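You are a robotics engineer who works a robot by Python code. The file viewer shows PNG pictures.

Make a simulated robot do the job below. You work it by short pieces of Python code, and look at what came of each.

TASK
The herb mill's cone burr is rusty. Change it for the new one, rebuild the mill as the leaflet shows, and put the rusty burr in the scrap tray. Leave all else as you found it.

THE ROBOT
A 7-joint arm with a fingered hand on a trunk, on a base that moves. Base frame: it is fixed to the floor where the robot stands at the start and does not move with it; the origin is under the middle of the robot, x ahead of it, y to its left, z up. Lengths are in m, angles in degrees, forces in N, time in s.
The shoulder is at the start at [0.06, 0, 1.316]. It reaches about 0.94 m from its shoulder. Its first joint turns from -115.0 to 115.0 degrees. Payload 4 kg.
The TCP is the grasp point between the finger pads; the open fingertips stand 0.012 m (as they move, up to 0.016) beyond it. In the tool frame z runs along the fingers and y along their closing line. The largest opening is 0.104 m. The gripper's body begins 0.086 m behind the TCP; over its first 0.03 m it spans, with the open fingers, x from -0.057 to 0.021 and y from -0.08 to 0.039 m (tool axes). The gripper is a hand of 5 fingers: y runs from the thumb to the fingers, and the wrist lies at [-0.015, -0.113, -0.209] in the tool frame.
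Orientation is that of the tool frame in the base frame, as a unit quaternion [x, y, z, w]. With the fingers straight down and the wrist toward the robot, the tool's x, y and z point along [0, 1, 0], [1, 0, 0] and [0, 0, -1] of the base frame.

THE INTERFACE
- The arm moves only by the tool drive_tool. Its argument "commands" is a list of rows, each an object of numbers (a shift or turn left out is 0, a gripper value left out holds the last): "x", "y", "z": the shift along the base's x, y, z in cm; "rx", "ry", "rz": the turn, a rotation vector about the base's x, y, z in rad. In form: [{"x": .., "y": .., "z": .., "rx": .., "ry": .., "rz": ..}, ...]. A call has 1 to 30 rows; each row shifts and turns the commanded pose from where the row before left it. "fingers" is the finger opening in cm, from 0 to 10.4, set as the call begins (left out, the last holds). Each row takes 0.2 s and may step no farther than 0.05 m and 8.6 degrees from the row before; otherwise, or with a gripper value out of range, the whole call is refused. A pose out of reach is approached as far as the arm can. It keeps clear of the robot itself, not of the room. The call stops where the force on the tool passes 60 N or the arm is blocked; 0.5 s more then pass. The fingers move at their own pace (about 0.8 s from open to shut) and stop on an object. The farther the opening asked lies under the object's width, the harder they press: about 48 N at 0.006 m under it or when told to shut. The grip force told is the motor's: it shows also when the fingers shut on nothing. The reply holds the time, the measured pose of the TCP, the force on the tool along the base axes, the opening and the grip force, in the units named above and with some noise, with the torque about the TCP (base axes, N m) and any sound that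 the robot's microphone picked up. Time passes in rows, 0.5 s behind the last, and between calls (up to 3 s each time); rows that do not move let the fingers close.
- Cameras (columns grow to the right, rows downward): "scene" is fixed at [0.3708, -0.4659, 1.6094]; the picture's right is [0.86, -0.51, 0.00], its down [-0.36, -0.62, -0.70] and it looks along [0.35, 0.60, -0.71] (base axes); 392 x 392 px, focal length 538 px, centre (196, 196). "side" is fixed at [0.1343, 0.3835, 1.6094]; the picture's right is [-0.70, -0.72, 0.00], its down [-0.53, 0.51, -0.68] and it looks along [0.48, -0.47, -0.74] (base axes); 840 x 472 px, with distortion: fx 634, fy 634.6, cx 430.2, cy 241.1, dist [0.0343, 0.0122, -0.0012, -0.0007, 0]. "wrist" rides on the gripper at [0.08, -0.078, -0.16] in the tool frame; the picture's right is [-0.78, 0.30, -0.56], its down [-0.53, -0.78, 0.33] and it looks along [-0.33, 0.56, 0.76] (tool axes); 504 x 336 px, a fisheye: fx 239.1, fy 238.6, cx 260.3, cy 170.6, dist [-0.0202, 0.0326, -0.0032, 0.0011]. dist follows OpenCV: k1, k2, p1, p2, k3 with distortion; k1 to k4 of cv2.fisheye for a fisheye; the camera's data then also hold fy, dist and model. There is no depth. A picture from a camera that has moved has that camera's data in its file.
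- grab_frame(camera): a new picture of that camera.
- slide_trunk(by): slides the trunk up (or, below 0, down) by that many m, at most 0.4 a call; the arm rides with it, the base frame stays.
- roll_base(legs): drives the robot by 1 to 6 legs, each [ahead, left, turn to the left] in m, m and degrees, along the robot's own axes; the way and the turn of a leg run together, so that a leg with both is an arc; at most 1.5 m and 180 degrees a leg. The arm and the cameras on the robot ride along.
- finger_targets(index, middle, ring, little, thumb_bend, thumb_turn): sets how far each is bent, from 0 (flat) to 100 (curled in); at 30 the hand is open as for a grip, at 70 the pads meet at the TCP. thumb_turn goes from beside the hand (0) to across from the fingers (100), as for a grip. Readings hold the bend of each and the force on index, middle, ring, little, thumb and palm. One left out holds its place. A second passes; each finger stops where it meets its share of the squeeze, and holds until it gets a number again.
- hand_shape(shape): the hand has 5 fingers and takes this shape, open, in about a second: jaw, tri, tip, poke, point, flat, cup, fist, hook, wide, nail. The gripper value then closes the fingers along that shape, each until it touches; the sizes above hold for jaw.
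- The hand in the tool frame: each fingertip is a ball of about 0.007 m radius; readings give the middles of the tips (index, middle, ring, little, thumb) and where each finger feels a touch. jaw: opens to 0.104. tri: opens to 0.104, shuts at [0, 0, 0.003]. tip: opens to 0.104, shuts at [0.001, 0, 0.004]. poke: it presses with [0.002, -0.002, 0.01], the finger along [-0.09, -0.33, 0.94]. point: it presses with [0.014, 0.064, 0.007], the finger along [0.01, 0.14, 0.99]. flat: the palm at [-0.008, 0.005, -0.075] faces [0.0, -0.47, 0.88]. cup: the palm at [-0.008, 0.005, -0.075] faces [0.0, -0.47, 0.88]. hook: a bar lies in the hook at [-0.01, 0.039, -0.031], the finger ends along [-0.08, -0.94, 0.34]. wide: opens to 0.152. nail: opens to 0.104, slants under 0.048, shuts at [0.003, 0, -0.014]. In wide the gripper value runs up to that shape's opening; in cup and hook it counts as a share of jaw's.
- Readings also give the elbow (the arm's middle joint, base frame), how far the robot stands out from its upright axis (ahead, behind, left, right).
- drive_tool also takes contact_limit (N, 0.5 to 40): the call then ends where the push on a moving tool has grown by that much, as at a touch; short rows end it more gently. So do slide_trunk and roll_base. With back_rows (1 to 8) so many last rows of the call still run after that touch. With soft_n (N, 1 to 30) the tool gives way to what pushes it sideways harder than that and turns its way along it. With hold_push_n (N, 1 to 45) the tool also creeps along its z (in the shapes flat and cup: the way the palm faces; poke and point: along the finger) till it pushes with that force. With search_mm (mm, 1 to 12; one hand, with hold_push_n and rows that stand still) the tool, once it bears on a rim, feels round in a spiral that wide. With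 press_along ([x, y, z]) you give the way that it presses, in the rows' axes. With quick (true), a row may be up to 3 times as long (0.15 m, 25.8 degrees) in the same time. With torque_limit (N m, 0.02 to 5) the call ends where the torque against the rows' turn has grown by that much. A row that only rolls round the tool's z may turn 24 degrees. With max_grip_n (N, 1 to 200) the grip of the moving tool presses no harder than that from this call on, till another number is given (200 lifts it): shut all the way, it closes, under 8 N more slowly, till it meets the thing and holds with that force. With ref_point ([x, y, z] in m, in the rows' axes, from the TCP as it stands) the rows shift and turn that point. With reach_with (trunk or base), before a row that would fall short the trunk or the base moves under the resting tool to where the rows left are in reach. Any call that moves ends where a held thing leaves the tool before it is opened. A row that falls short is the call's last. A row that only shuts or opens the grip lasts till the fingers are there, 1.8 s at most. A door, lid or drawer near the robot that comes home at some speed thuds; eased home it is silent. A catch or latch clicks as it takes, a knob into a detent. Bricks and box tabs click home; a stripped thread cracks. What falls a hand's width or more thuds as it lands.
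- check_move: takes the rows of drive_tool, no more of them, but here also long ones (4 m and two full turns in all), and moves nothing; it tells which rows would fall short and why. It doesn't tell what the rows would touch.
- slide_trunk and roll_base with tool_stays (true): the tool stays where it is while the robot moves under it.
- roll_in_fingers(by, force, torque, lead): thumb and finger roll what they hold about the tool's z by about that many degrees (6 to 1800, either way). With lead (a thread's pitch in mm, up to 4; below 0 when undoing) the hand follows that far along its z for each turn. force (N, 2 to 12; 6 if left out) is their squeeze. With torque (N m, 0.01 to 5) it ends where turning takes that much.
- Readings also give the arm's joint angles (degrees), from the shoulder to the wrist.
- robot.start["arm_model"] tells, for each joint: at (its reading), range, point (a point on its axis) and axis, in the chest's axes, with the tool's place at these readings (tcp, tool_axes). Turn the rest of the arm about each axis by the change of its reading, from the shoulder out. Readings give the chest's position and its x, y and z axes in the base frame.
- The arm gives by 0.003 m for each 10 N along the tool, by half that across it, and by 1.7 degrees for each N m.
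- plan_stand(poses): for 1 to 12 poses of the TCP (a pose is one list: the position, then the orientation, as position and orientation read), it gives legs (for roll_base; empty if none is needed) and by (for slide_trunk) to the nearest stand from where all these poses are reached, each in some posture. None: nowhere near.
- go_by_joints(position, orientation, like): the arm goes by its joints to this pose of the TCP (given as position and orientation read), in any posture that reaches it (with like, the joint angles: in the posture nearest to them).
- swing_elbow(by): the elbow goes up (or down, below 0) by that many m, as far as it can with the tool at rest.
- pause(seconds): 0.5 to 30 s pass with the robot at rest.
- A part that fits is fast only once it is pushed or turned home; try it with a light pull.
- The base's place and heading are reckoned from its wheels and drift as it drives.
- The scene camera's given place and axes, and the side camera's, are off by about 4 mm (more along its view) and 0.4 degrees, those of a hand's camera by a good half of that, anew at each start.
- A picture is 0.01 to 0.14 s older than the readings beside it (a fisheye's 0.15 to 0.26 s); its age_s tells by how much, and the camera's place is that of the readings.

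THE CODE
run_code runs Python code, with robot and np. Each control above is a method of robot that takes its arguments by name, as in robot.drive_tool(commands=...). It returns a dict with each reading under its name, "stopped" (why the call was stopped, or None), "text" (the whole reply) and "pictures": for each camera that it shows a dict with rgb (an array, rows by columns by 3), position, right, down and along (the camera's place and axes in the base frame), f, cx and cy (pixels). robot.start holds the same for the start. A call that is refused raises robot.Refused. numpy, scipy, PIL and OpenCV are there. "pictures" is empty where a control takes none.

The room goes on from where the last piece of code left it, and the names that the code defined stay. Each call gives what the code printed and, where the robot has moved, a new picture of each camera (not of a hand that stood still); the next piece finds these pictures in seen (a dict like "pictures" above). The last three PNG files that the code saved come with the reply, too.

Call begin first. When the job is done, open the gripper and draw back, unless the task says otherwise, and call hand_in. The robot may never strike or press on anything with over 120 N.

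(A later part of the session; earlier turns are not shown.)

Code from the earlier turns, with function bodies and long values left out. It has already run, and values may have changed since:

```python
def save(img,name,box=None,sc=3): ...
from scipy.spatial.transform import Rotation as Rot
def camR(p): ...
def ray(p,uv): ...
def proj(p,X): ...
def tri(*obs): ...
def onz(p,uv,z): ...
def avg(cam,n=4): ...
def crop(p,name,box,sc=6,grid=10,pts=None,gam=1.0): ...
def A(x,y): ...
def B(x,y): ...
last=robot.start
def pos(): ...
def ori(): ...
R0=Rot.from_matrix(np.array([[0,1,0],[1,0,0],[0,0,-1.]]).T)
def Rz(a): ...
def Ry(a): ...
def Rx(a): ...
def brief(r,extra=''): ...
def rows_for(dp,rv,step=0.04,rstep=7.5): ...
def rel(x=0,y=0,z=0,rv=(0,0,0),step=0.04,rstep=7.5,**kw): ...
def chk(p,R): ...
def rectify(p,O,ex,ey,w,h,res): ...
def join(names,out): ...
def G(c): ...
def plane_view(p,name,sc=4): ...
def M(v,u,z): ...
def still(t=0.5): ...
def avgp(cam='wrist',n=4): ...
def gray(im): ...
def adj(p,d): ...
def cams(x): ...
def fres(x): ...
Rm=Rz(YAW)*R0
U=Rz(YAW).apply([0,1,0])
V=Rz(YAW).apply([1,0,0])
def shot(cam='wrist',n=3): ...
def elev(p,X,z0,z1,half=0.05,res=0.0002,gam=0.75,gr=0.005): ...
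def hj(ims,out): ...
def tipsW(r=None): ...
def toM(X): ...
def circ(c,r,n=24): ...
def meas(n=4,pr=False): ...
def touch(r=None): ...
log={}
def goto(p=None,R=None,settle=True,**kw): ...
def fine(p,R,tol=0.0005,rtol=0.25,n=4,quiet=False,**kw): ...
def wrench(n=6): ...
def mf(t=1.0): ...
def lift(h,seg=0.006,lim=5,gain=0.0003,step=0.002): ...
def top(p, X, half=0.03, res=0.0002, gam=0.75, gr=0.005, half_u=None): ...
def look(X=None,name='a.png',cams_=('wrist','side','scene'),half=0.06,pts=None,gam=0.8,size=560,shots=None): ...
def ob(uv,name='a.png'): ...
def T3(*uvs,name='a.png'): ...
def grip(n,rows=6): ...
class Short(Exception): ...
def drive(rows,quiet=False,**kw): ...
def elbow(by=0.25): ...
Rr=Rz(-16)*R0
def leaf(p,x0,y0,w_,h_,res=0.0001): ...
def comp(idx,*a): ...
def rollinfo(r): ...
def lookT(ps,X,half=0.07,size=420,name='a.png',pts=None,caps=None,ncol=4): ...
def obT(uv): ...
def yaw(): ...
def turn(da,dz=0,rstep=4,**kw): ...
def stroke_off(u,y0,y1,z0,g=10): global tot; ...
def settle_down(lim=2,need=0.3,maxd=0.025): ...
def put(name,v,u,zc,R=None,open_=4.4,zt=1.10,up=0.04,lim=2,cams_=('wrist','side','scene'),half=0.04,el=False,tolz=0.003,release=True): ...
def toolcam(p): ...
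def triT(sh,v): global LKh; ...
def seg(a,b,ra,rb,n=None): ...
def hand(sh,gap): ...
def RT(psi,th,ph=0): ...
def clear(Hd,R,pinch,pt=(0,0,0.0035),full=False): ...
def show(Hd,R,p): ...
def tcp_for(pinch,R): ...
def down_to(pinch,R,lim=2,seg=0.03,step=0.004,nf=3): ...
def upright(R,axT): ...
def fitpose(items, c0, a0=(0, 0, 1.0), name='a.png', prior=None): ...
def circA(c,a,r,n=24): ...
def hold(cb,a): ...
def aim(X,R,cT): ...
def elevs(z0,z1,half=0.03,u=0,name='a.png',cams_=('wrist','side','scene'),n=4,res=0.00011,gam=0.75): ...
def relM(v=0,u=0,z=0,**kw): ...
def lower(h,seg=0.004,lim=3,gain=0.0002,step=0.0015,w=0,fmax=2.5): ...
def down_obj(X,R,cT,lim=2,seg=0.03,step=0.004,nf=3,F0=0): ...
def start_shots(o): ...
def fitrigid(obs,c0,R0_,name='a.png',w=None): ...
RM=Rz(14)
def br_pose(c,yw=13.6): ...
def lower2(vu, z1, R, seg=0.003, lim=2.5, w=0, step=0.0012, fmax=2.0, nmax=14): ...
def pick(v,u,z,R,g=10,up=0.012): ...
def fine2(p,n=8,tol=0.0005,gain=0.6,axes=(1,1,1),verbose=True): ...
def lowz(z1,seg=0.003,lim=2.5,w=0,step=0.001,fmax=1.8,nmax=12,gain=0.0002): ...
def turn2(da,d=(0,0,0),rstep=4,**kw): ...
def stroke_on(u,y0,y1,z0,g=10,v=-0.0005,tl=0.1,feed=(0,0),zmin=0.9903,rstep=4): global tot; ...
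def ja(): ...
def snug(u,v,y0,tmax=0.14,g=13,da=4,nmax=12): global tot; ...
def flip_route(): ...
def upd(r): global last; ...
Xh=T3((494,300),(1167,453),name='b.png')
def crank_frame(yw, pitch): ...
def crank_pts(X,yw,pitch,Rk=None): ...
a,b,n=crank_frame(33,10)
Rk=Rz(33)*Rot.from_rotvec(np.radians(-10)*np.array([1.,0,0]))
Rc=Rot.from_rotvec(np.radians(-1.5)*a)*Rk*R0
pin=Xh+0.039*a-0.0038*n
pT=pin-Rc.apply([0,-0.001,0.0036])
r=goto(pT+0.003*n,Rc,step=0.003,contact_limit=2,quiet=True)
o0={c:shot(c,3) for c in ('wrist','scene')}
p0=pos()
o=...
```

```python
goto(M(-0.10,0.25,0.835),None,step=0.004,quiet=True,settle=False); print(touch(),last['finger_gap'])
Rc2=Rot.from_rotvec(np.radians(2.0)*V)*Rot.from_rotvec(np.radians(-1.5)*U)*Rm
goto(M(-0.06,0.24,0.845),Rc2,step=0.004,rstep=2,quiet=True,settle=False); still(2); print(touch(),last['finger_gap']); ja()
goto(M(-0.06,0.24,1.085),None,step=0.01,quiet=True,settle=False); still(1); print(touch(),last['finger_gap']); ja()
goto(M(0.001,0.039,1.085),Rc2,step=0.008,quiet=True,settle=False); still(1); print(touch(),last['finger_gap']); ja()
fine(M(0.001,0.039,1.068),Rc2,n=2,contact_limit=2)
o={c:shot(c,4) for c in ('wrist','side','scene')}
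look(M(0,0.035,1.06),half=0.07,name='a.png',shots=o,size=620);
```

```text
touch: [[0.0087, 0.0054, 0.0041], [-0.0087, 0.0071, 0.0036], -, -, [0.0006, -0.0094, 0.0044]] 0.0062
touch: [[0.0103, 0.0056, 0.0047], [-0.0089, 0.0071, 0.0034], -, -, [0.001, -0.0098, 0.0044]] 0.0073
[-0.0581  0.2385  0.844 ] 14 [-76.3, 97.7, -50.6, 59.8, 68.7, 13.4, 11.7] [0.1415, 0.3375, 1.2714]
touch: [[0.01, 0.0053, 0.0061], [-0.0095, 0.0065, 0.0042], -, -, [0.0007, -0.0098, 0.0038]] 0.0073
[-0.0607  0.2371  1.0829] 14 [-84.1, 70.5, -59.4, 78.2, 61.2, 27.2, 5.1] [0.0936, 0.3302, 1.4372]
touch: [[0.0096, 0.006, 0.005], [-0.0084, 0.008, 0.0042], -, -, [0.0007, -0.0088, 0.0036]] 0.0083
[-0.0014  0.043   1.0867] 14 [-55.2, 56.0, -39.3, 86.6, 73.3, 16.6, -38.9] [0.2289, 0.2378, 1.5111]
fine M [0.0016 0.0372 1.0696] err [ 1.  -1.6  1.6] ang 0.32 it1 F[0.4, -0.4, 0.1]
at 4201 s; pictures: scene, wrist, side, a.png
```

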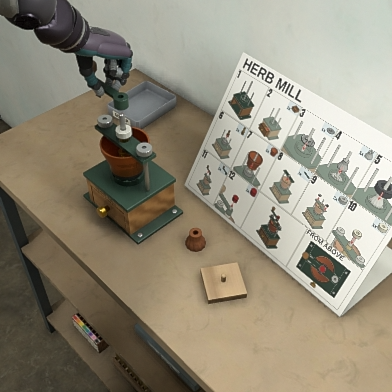

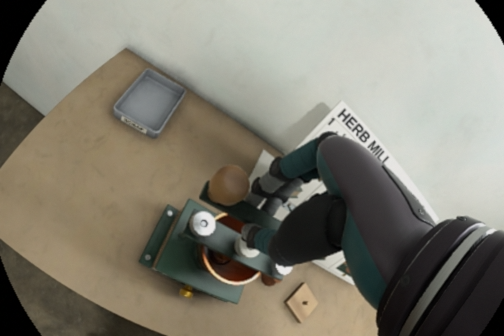

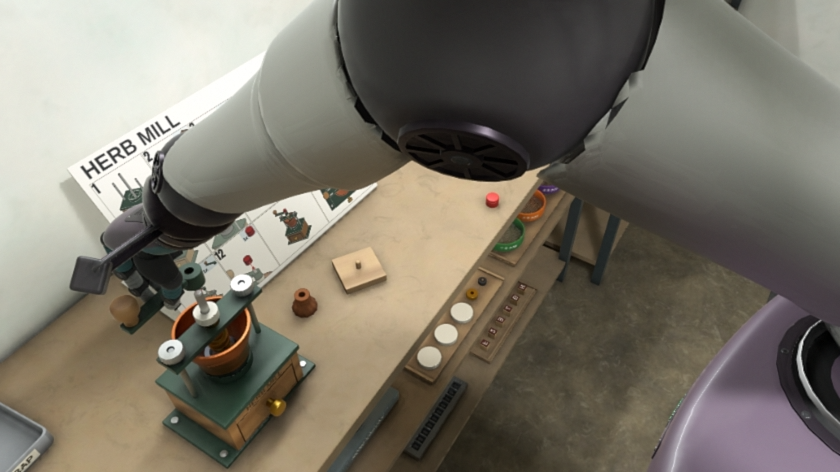

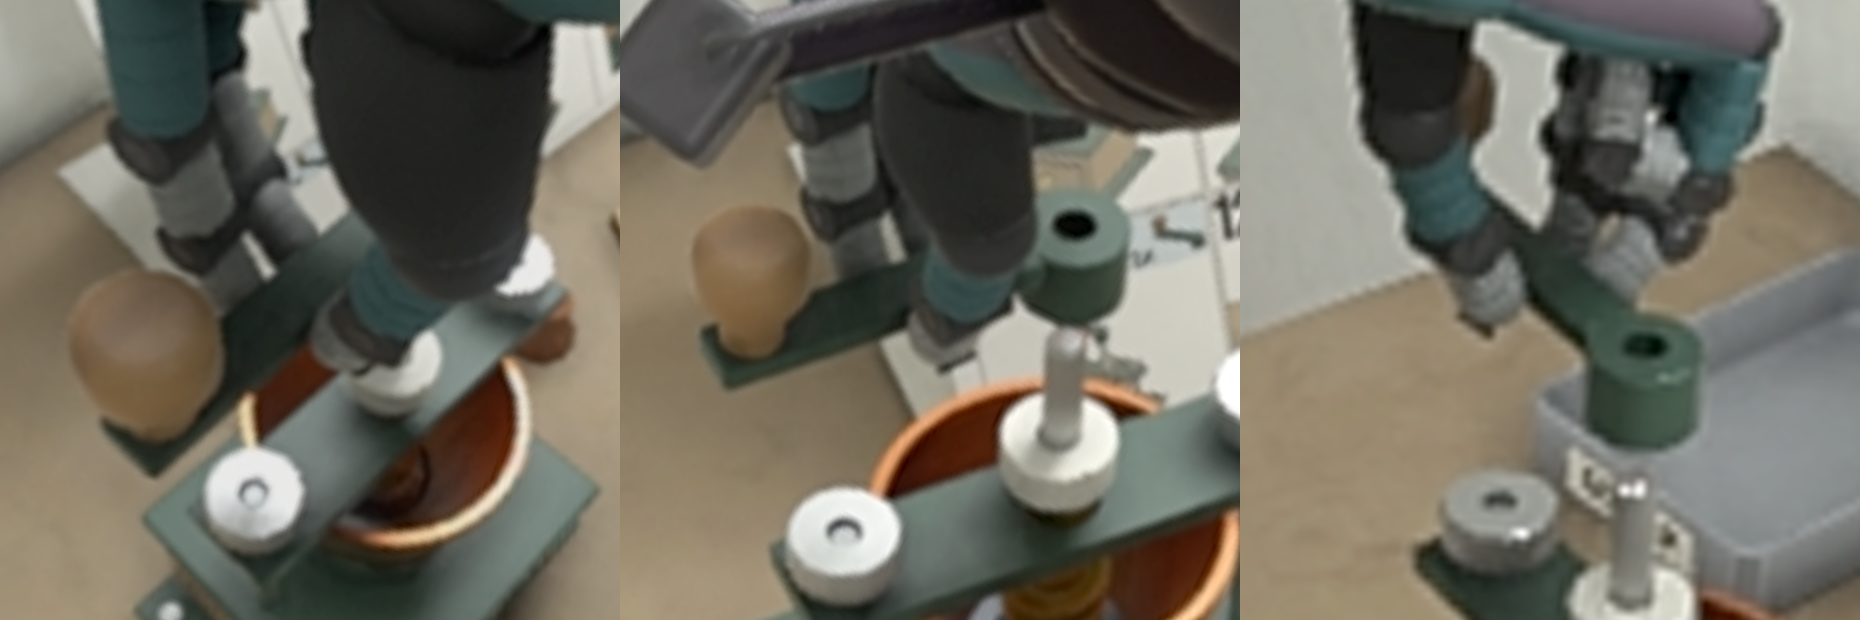

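```python
Xh=T3((1075,226),(1646,346)); E1=T3((102,420),(700,328)); E2=T3((155,463),(726,375))
obs=[((0,0,0),(1075,226)),((0,0,0),(1646,346)),((.0075,.088,-.0005),(102,420)),((-.0075,.088,-.0005),(155,463)),((-.0075,.088,-.0055),(155,476)),((.0075,.088,-.0005),(700,328)),((-.0075,.088,-.0005),(726,375)),((-.0075,.088,-.0055),(727,388))]
ck,Rk=fitrigid(obs,Xh,RM)
hj([elev(o[c],M(0,0,0),1.02,1.09,0.025,0.0001,0.75) for c in ('side','scene')],'b.png')
```

```text
M [ 0.0013 -0.0015  1.0708] W [0.6429 0.2605 1.0708] tool [-0.0387 -0.0003 -0.0024] [0.0001, 0.0001]
M [0.0035 0.0882 1.0742] W [0.6233 0.3481 1.0742] tool [ 0.0511  0.0021 -0.003 ] [0.0003, 0.0003]
M [-0.0092  0.0867  1.0713] W [0.6114 0.3436 1.0713] tool [ 0.0495 -0.0107 -0.0005] [0.0009, 0.0009]
c M [ 0.0014 -0.0009  1.0707] rot about V,U,Z deg [0.71 1.27 2.  ] res [[-0.6, 0.1], [-0.3, -0.1], [-0.2, -0.6], [-0.9, 0.1], [-0.2, 0.0], [0.5, 0.2], [0.8, -0.2], [0.7, 0.4]]
at 4201 s; pictures: b.png
```

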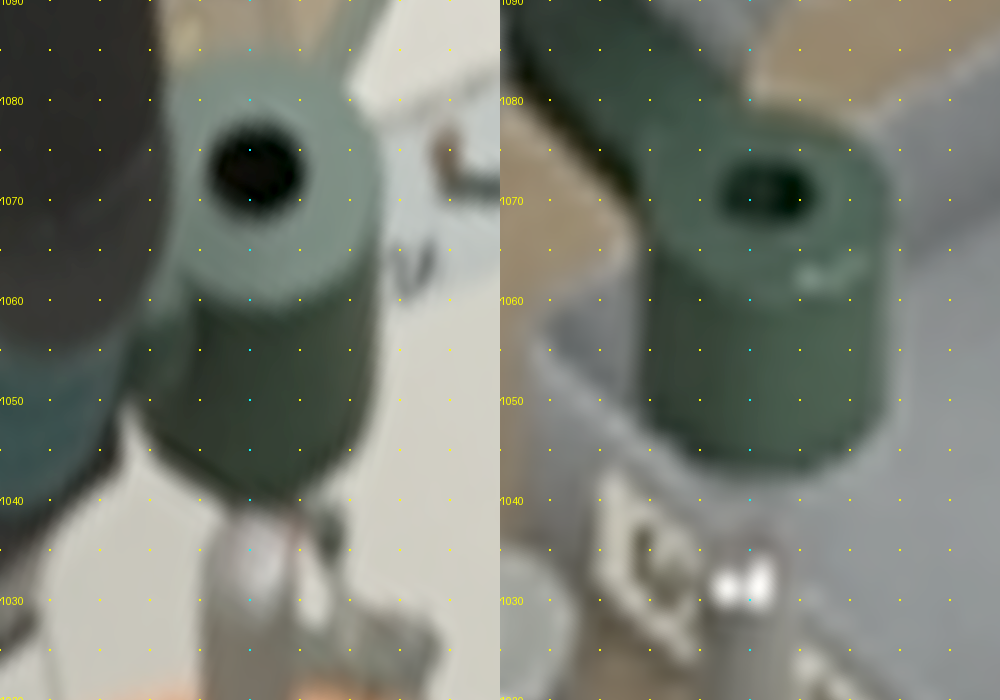

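```python
hT=ori().inv().apply(M(0.0012,-0.0016,1.0708)-pos())
Rc3=Rot.from_rotvec(np.radians(-1.0*V-0.7*U-1.7*np.array([0,0,1.])))*ori()
pc=aim(M(0,0,1.0565),Rc3,hT); print(toM(pc))
goto(pc+[0,0,0.004],Rc3,step=0.002,rstep=1,quiet=True,contact_limit=2)
fine2(pc,n=8,tol=0.0006); print(np.degrees((Rc3*ori().inv()).as_rotvec()),touch())
o=elevs(1.01,1.08,half=0.025,name='b.png',cams_=('side','scene'),res=0.0001); print(toM(pos())[0])
```

```text
[[0.0016 0.0388 1.0546]]
  err vuz [-0.2 -0.1  4.2]
  err vuz [-2.9  0.7  1.6]
  err vuz [-1.1 -1.   2.5]
  err vuz [ 0.4  0.4 -1.2]
  err vuz [ 0.7  1.7 -0.3]
  err vuz [ 0.8  0.3 -0. ]
  err vuz [-1.4 -0.9 -0.9]
  err vuz [ 0.4  0.7 -0.9]
[-0.2173  0.1887 -0.0495] touch: [[0.0102, 0.0059, 0.0056], [-0.0086, 0.0056, 0.0031], -, -, [0.0017, -0.0101, 0.003]]
{'side': [-0.46, -0.89], 'scene': [0.83, -0.56]} = picture right in (v,u)
[0.002  0.0395 1.0537]
at 4226 s; pictures: scene, wrist, side, b.png
```

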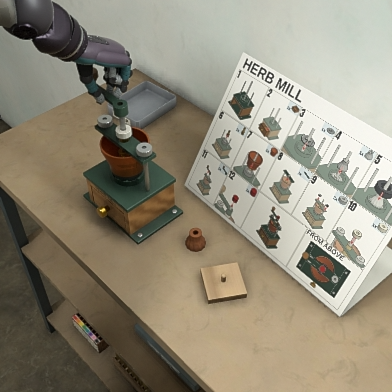

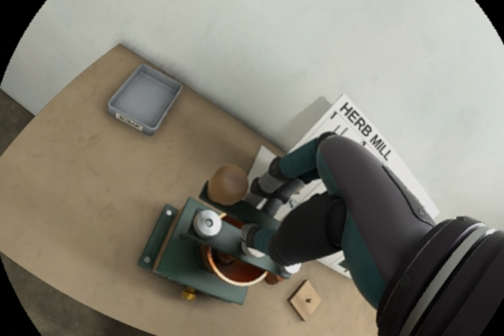

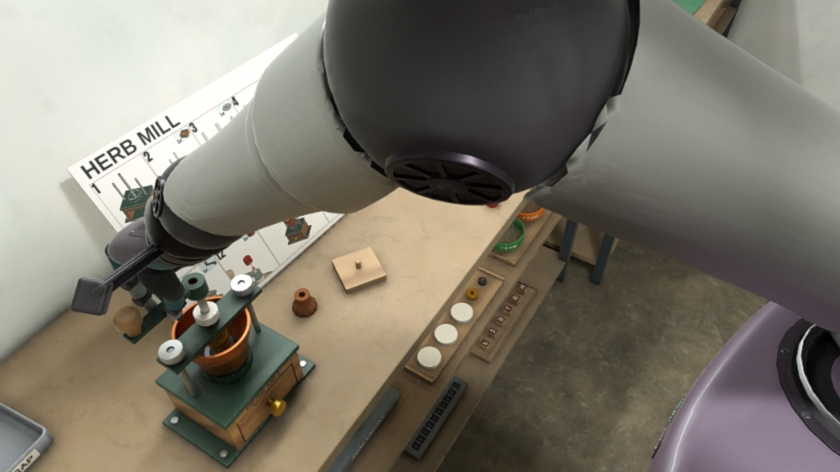

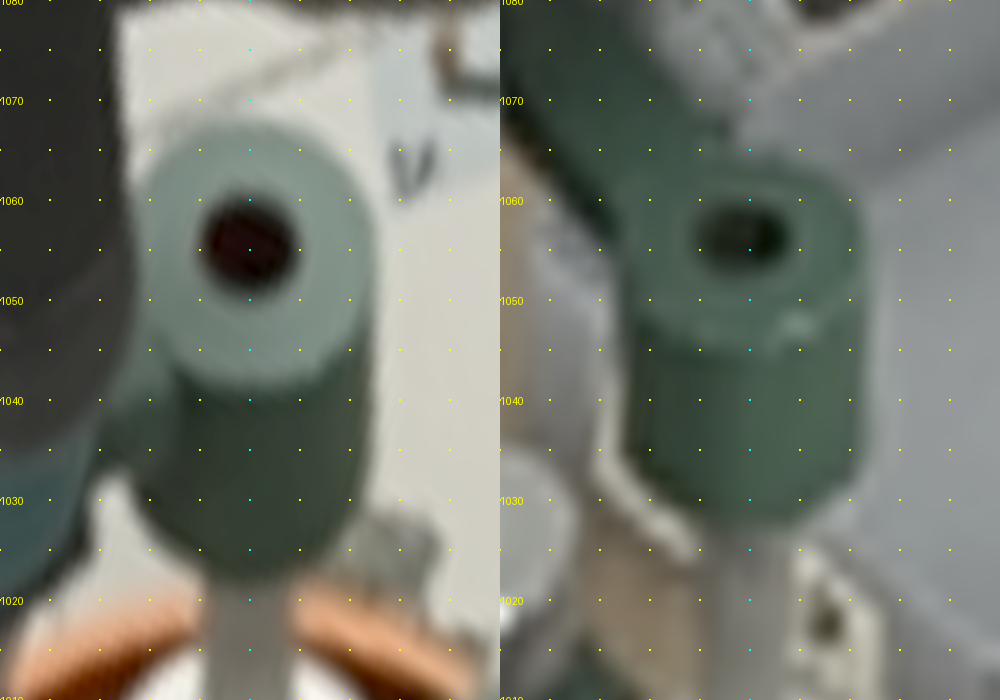

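```python
print(lowz(1.047,w=0.9,seg=0.0035,nmax=3,lim=2,fmax=1.2),touch())
o=elevs(1.0,1.07,half=0.025,name='b.png',cams_=('side','scene'),res=0.0001); print(toM(pos())[0])
```

```text
[0.0029 0.0406 1.0516] Fvuz [-0.13 -0.26  0.07] [-0.02, -0.02, -0.04] [5.8, 4.4, 0.0, 0.1, 10.2, 0.0]  []
[0.0032 0.0398 1.0473] Fvuz [-0.2  -0.06  0.12] [-0.03, 0.01, -0.01] [6.6, 4.6, 0.1, 0.1, 11.4, 0.1]  []
True touch: [[0.0083, 0.0059, 0.0044], [-0.0097, 0.007, 0.0036], -, -, [0.0004, -0.0098, 0.0025]]
{'side': [-0.46, -0.89], 'scene': [0.83, -0.56]} = picture right in (v,u)
[0.0032 0.0398 1.0473]
at 4231 s; pictures: scene, wrist, side, b.png
```

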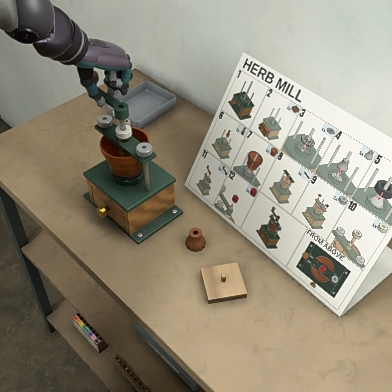

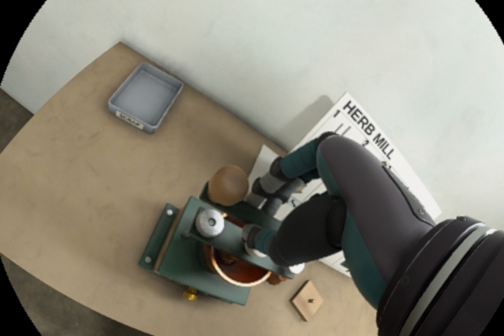

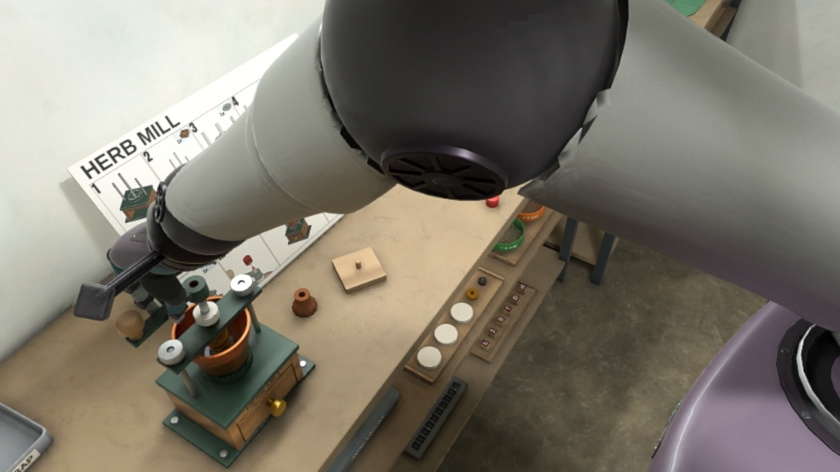

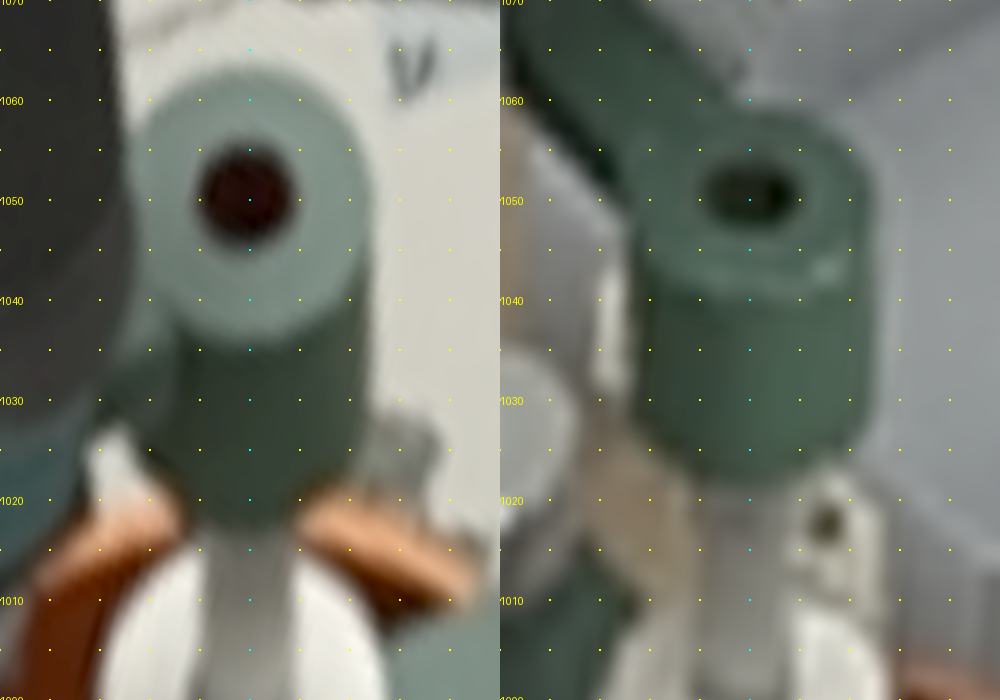

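```python
ims=[]
for z1 in (1.042,1.036):
    ok=lowz(z1,w=0.9,seg=0.003,nmax=3,lim=2,fmax=1.0); print(ok,touch())
    o={c:shot(c,3) for c in ('side','scene')}
    ims+=[elev(o[c],M(0,0,0),1.0,1.07,0.02,0.0001,0.75) for c in ('side','scene')]
    if not ok: break
hj(ims,'b.png')
```

```text
[0.0026 0.0395 1.0463] Fvuz [-0.58  0.31  0.04] [-0.02, -0.03, -0.04] [6.8, 4.2, 0.0, 0.0, 11.5, 0.0]  []
[0.0019 0.0384 1.0417] Fvuz [-0.42 -0.2   0.09] [-0.05, 0.0, -0.01] [6.1, 4.9, 0.0, 0.1, 11.1, 0.0]  []
True touch: [[0.0087, 0.0061, 0.004], [-0.009, 0.007, 0.0039], -, -, [0.0004, -0.0099, 0.0029]]
[0.0028 0.0387 1.0384] Fvuz [-0.08 -0.24 -0.11] [-0.03, 0.03, -0.02] [6.4, 4.2, 0.0, 0.0, 10.6, 0.0]  []
[0.0024 0.0383 1.036 ] Fvuz [-0.12  0.45  0.16] [0.01, 0.04, -0.02] [6.2, 3.8, 0.0, 0.1, 10.4, 0.0]  []
True touch: [[0.0089, 0.0057, 0.0045], [-0.007, 0.0071, 0.004], -, -, [0.0007, -0.01, 0.0025]]
at 4239 s; pictures: scene, wrist, side, b.png
```

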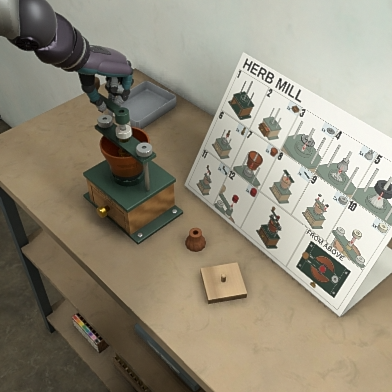

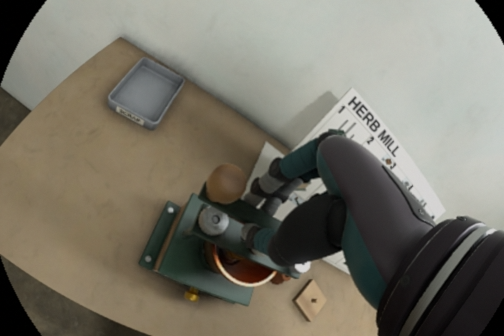

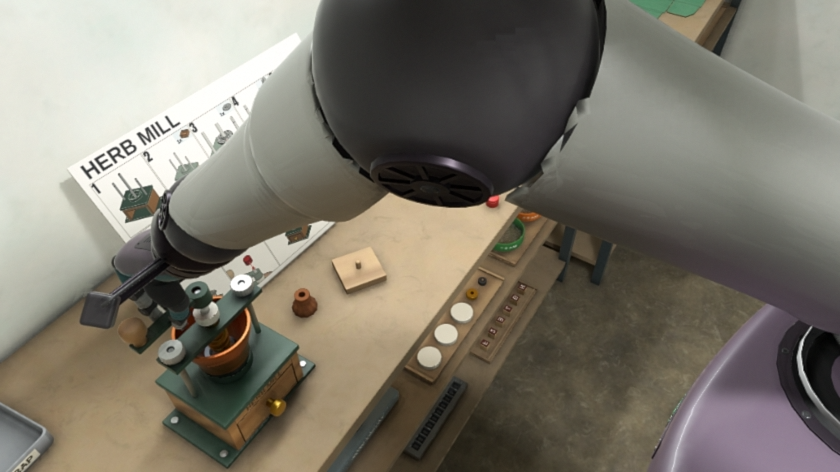

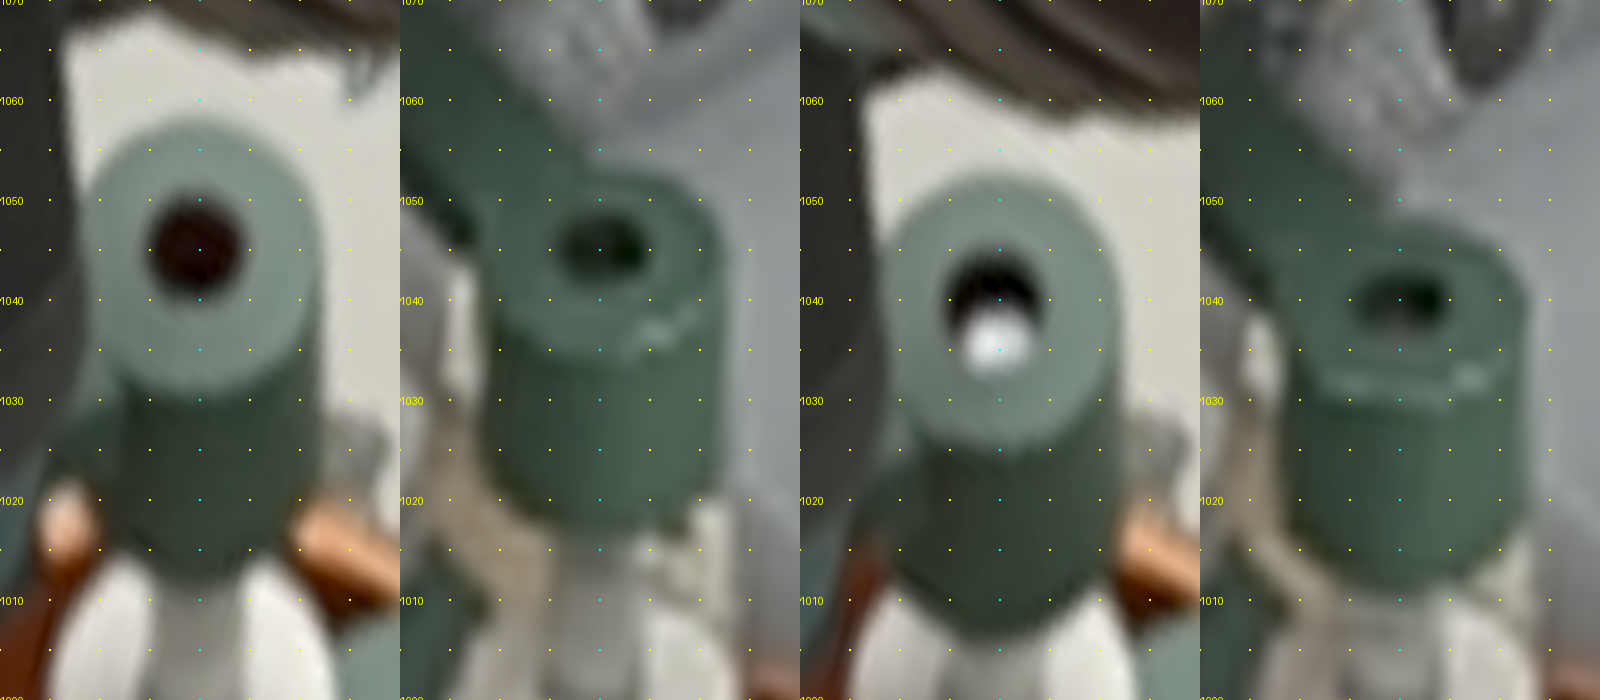

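```python
rv=np.radians(1.5)*V; ref=M(0,0,1.03)-pos()
drive([dict(rx=rv[0]/2,ry=rv[1]/2,rz=0)]*2,ref_point=[float(x) for x in ref],quiet=True); still(1)
ims=[]
for z1 in (1.028,1.0195):
    ok=lowz(z1,w=0.9,seg=0.003,nmax=4,lim=2,fmax=1.0); print(ok,touch())
    o={c:shot(c,3) for c in ('side','scene')}
    ims+=[elev(o[c],M(0,0,0),0.98,1.05,0.02,0.0001,0.75) for c in ('side','scene')]
    if not ok: break
hj(ims,'b.png')
```

```text
[0.0018 0.0371 1.0338] Fvuz [-0.2   0.16  0.17] [0.01, -0.01, -0.02] [6.3, 3.8, 0.0, 0.0, 10.3, 0.0]  []
[0.003  0.0378 1.0315] Fvuz [-0.07  0.11  0.01] [0.0, 0.01, -0.03] [6.6, 3.4, 0.0, 0.0, 10.2, 0.0]  []
[0.0027 0.0388 1.0271] Fvuz [-0.6   0.44  0.09] [0.02, 0.02, -0.01] [6.7, 3.4, 0.0, 0.0, 10.6, 0.0]  []
True touch: [[0.0087, 0.006, 0.0047], [-0.0087, 0.0061, 0.0037], -, -, [0.0011, -0.0098, 0.0032]]
[0.0006 0.038  1.0244] Fvuz [-0.41  1.46 -0.03] [0.0, -0.02, 0.01] [6.6, 3.6, 0.1, 0.0, 10.6, 0.1]  []
[0.0015 0.0391 1.0225] Fvuz [-0.82 -0.12  0.43] [-0.01, -0.03, -0.02] [6.7, 3.4, 0.0, 0.0, 10.9, 0.1]  []
[0.0031 0.0385 1.0187] Fvuz [-0.83  0.62  0.31] [-0.05, -0.01, -0.04] [6.7, 2.9, 0.0, 0.0, 10.5, 0.1]  []
True touch: [[0.0089, 0.0053, 0.004], [-0.0077, 0.0062, 0.004], -, -, [0.0014, -0.0103, 0.0029]]
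at 4254 s; pictures: scene, wrist, side, b.png
```

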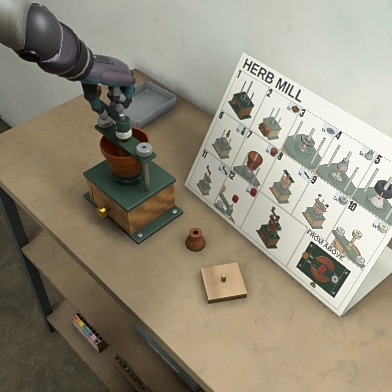

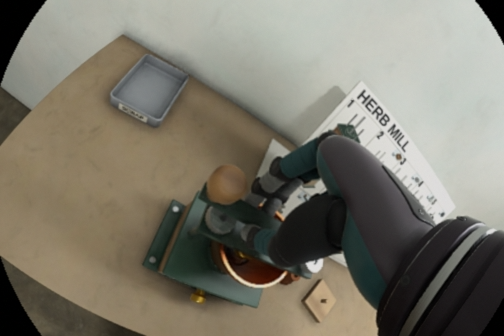

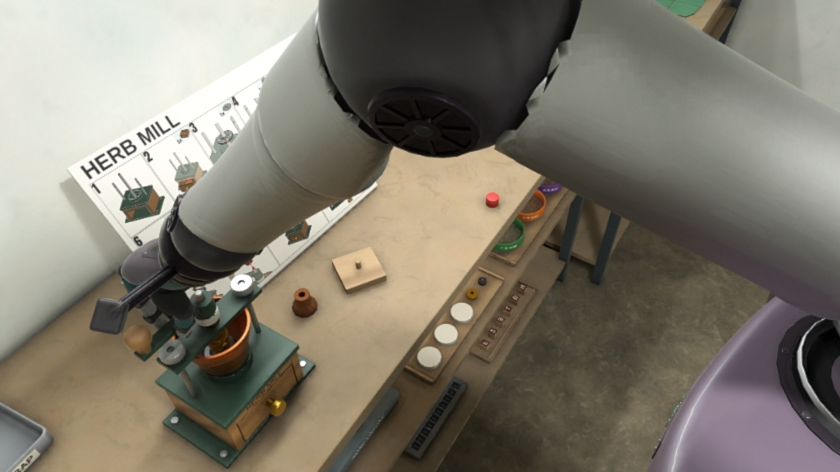

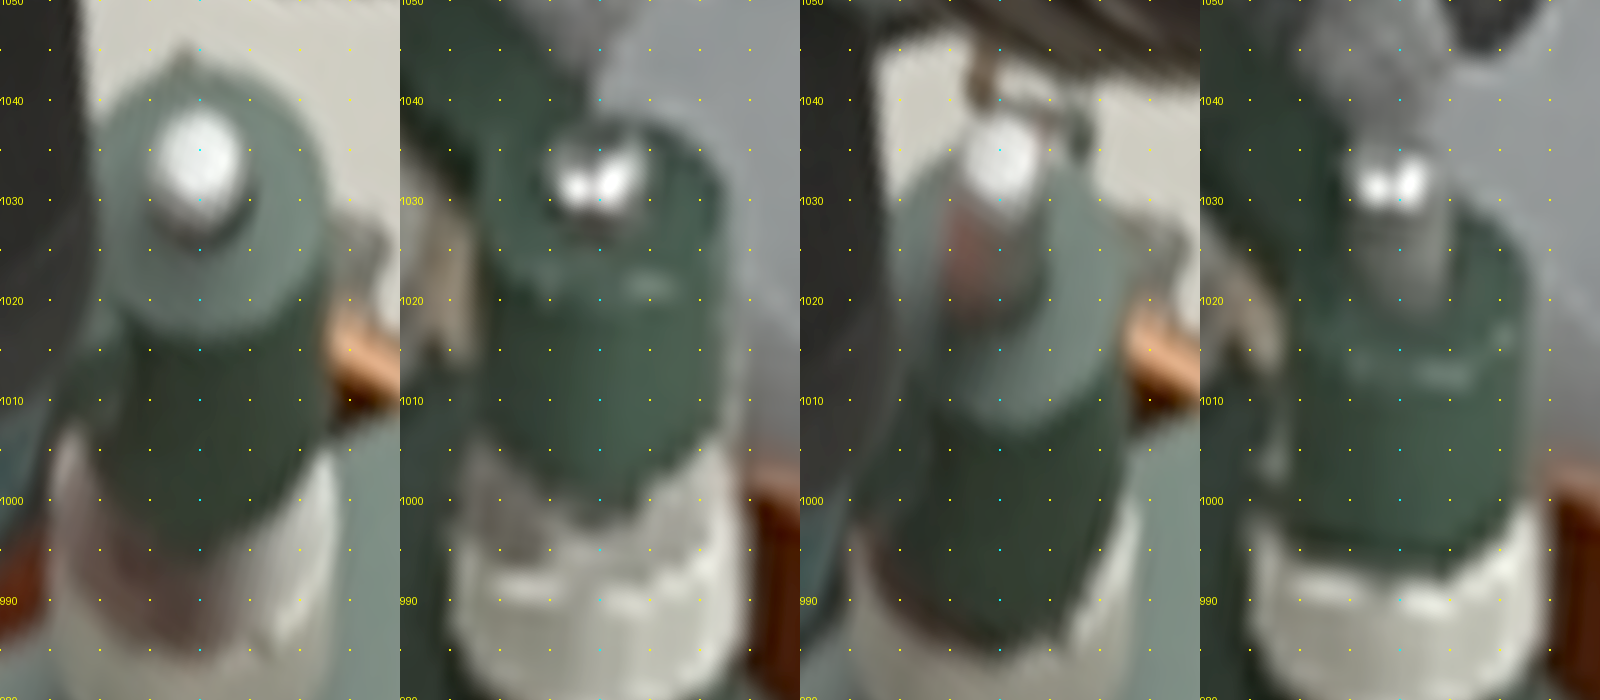

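```python
rel(z=-0.0015,step=0.0005,quiet=True); F=mf(1.5); print(toM(pos())[0],F,touch())
drive([{}]*4,fingers=3.2,quiet=True); print(touch(),mf())
r=rel(z=0.045,step=0.004,quiet=True,contact_limit=2.5); print(r['stopped'],touch())
if not r['stopped']:
    rel(z=0.04,step=0.015,quiet=True)
    drive([{}]*3,fingers=4.0,quiet=True)
    goto(M(-0.09,-0.25,1.11),Rz(-10)*R0,step=0.02,quiet=True,settle=False); ja()
    goto(M(-0.116,-0.529,1.0),Rr,rstep=4,step=0.02,quiet=True,settle=False); ja(); elbow()
    goto(M(-0.116,-0.529,0.85),Rr,step=0.02,quiet=True)
    fine(M(-0.116,-0.529,0.845),Rr,n=2); ja()
o={c:shot(c,4) for c in ('wrist','side','scene')}
look(M(0,0.02,1.0),half=0.085,name='a.png',shots=o,size=750,cams_=('side','scene'))
look(M(0,0.02,1.0),half=0.085,name='c.png',shots=start_shots(o),size=750,cams_=('side','scene'))
hj([top(o[c],M(-0.116,-0.529,0.8185),half=0.025,res=0.0001) for c in ('wrist','side')],'b.png')
```

```text
[0.0033 0.0395 1.0179] [-0.53 -0.27 -0.68] touch: [[0.0087, 0.0056, 0.0049], [-0.0091, 0.0056, 0.0045], -, -, [0.0003, -0.0104, 0.0035]]
None [-0.01  0.07  0.31]
None None
[-0.0931 -0.2516  1.1117] -10 [-29.1, 41.8, -37.7, 106.0, 88.1, 13.5, -65.9] [0.2632, 0.1129, 1.5767]
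[-0.1154 -0.5304  1.0015] -16 [7.0, 68.9, -37.0, 77.0, 100.0, 30.8, -83.1] [0.3847, -0.0393, 1.4421]
elbow [0.3464, -0.1235, 1.4775] [23.3, 62.6, -9.7, 76.8, 78.5, 14.6, -82.2] None
fine M [-0.1164 -0.5293  0.8432] err [-0.4 -0.4 -1.8] ang 0.43 it1 F[-0.1, -0.2, -0.5]
[-0.1164 -0.5293  0.8432] -16 [25.0, 84.1, -7.0, 63.8, 118.2, 12.8, -121.9] [0.3747, -0.1489, 1.3507]
at 4282 s; pictures: scene, wrist, side, a.png, c.png, b.png
```

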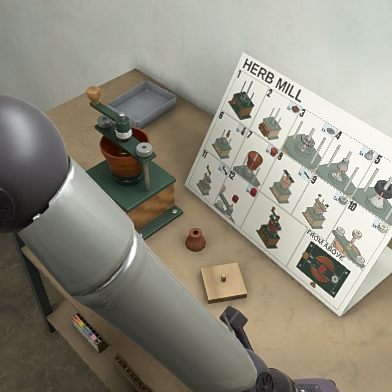

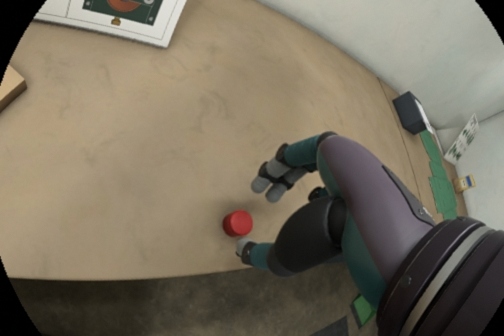

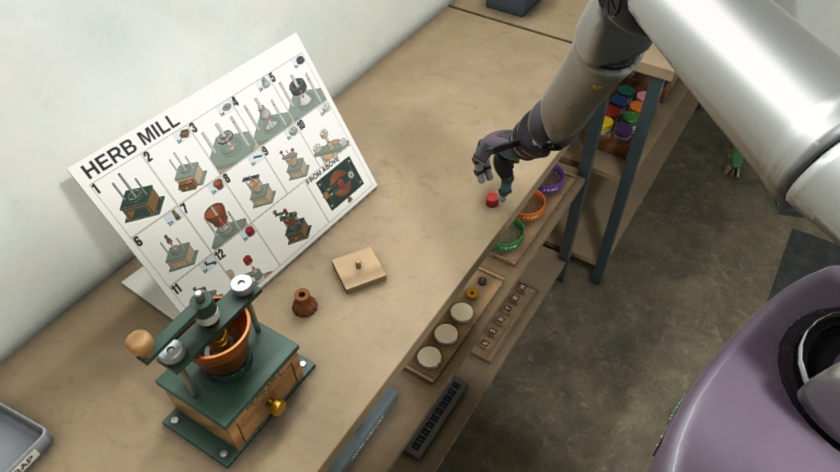

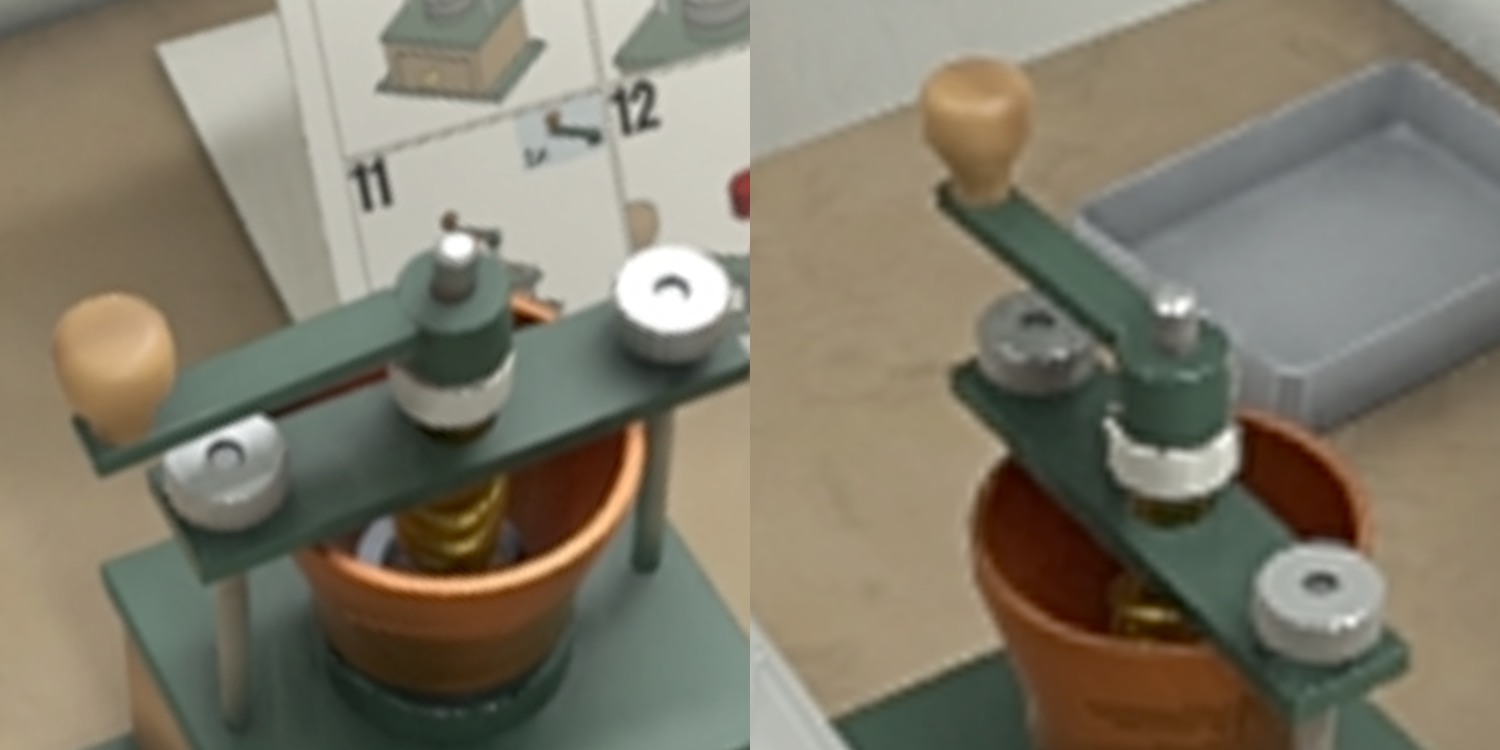

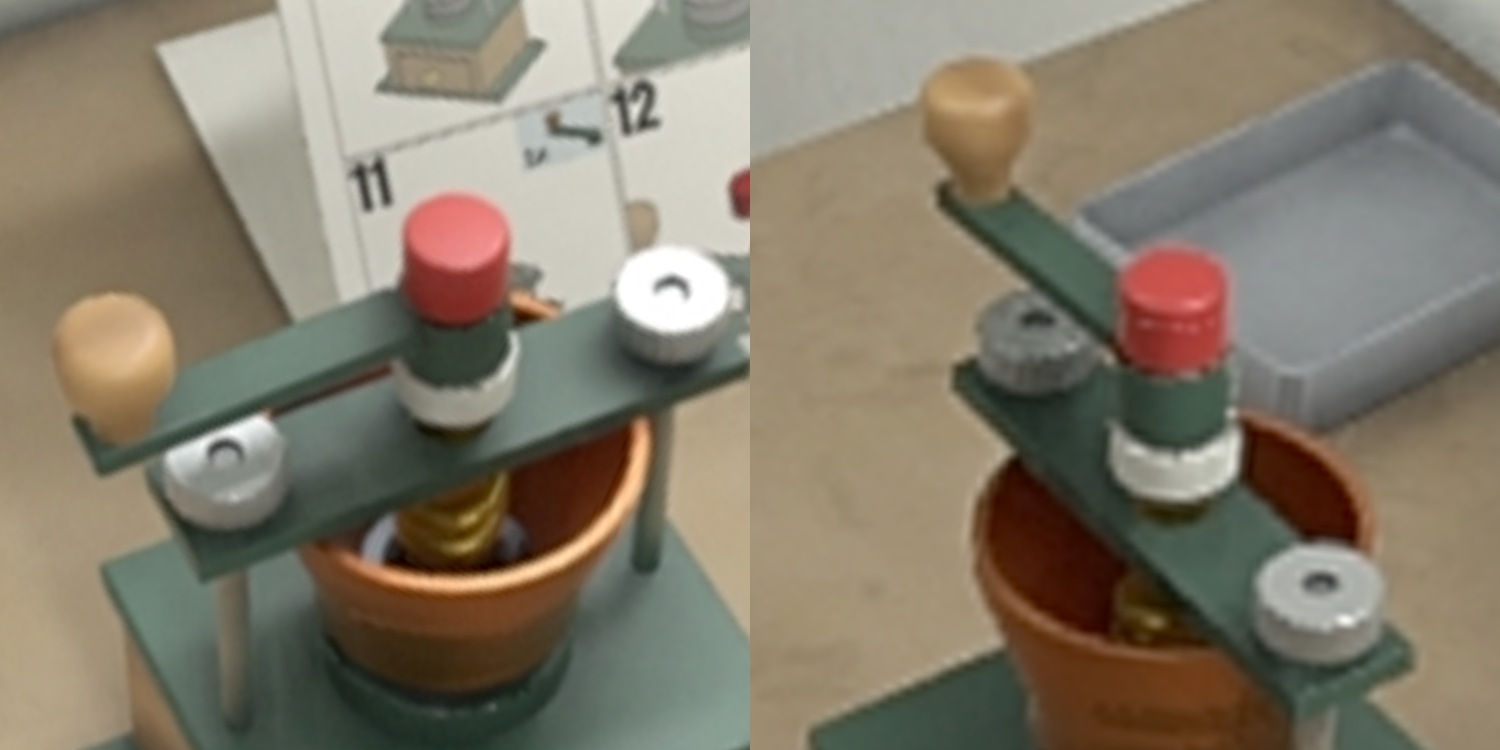

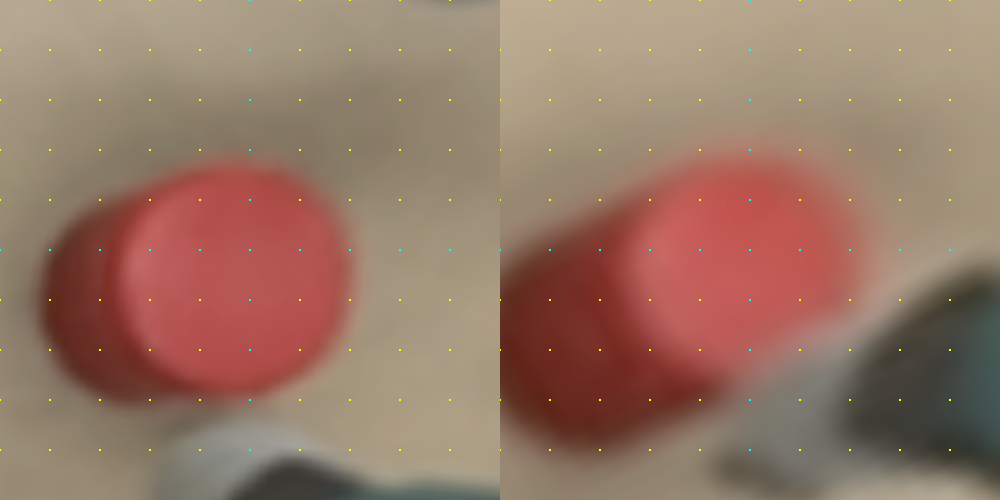

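```python
def pick2(v,u,z,R,g=9,up=0.008):
    r=goto(M(v,u,z+0.002),R,step=0.003,contact_limit=2,quiet=True)
    if r['stopped']: print('stopped',mf(),touch())
    fine2(M(v,u,z),n=9,tol=0.0007)
    if touch(): print('touch before grip',touch()); return False
    grip(g,rows=8)
    rel(z=up,step=0.002,quiet=True); print(mf(2),touch(),last['finger forces']); return True
pick2(-0.1175,-0.5284,0.8138,Rr,g=9)
o=look(half=0.04,name='a.png',cams_=('wrist','side'))
```

```text
err vuz [-0.5  1.1  2.8]
  err vuz [0.2 1.1 1.3]
  err vuz [-0.7  0.3 -0.4]
  err vuz [-0.7  0.3 -0.4]
  err vuz [-0.7  0.3 -0.4]
  err vuz [ 1.3 -1.1  0.9]
  err vuz [ 0.7  0.2 -0.8]
  err vuz [0.1 1.5 1.2]
  err vuz [-2.1 -1.3 -2.4]
t4312.2 p[0.6534, -0.2812, 0.8115] ypr[-16.1   0.4  -0.3] F[-0.2, -0.1, 0.2] T[0.02, -0.03, 0.0] gap 0.0126 g8.7 ff[6.3, 3.2, 0.1, 0.1, 9.3, 0.0]  
touch: [[0.0076, 0.0118, 0.0043], [-0.0062, 0.0082, 0.0038], -, -, [0.001, -0.0105, 0.0032]] [[0.0087, 0.0164, 0.0041], [-0.0088, 0.0121, 0.0043], [0.0001, -0.0151, 0.0026]] meanF [0.05 0.34 0.23] M [-0.1196 -0.5297  0.8115]
[-0.06 -0.1  -0.01] touch: [[0.0075, 0.0121, 0.0037], [-0.0065, 0.0082, 0.0042], -, -, [0.0018, -0.0106, 0.003]] [6.6, 2.9, 0.0, 0.0, 9.2, 0.0]
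at 4315 s; pictures: scene, wrist, side, a.png
```

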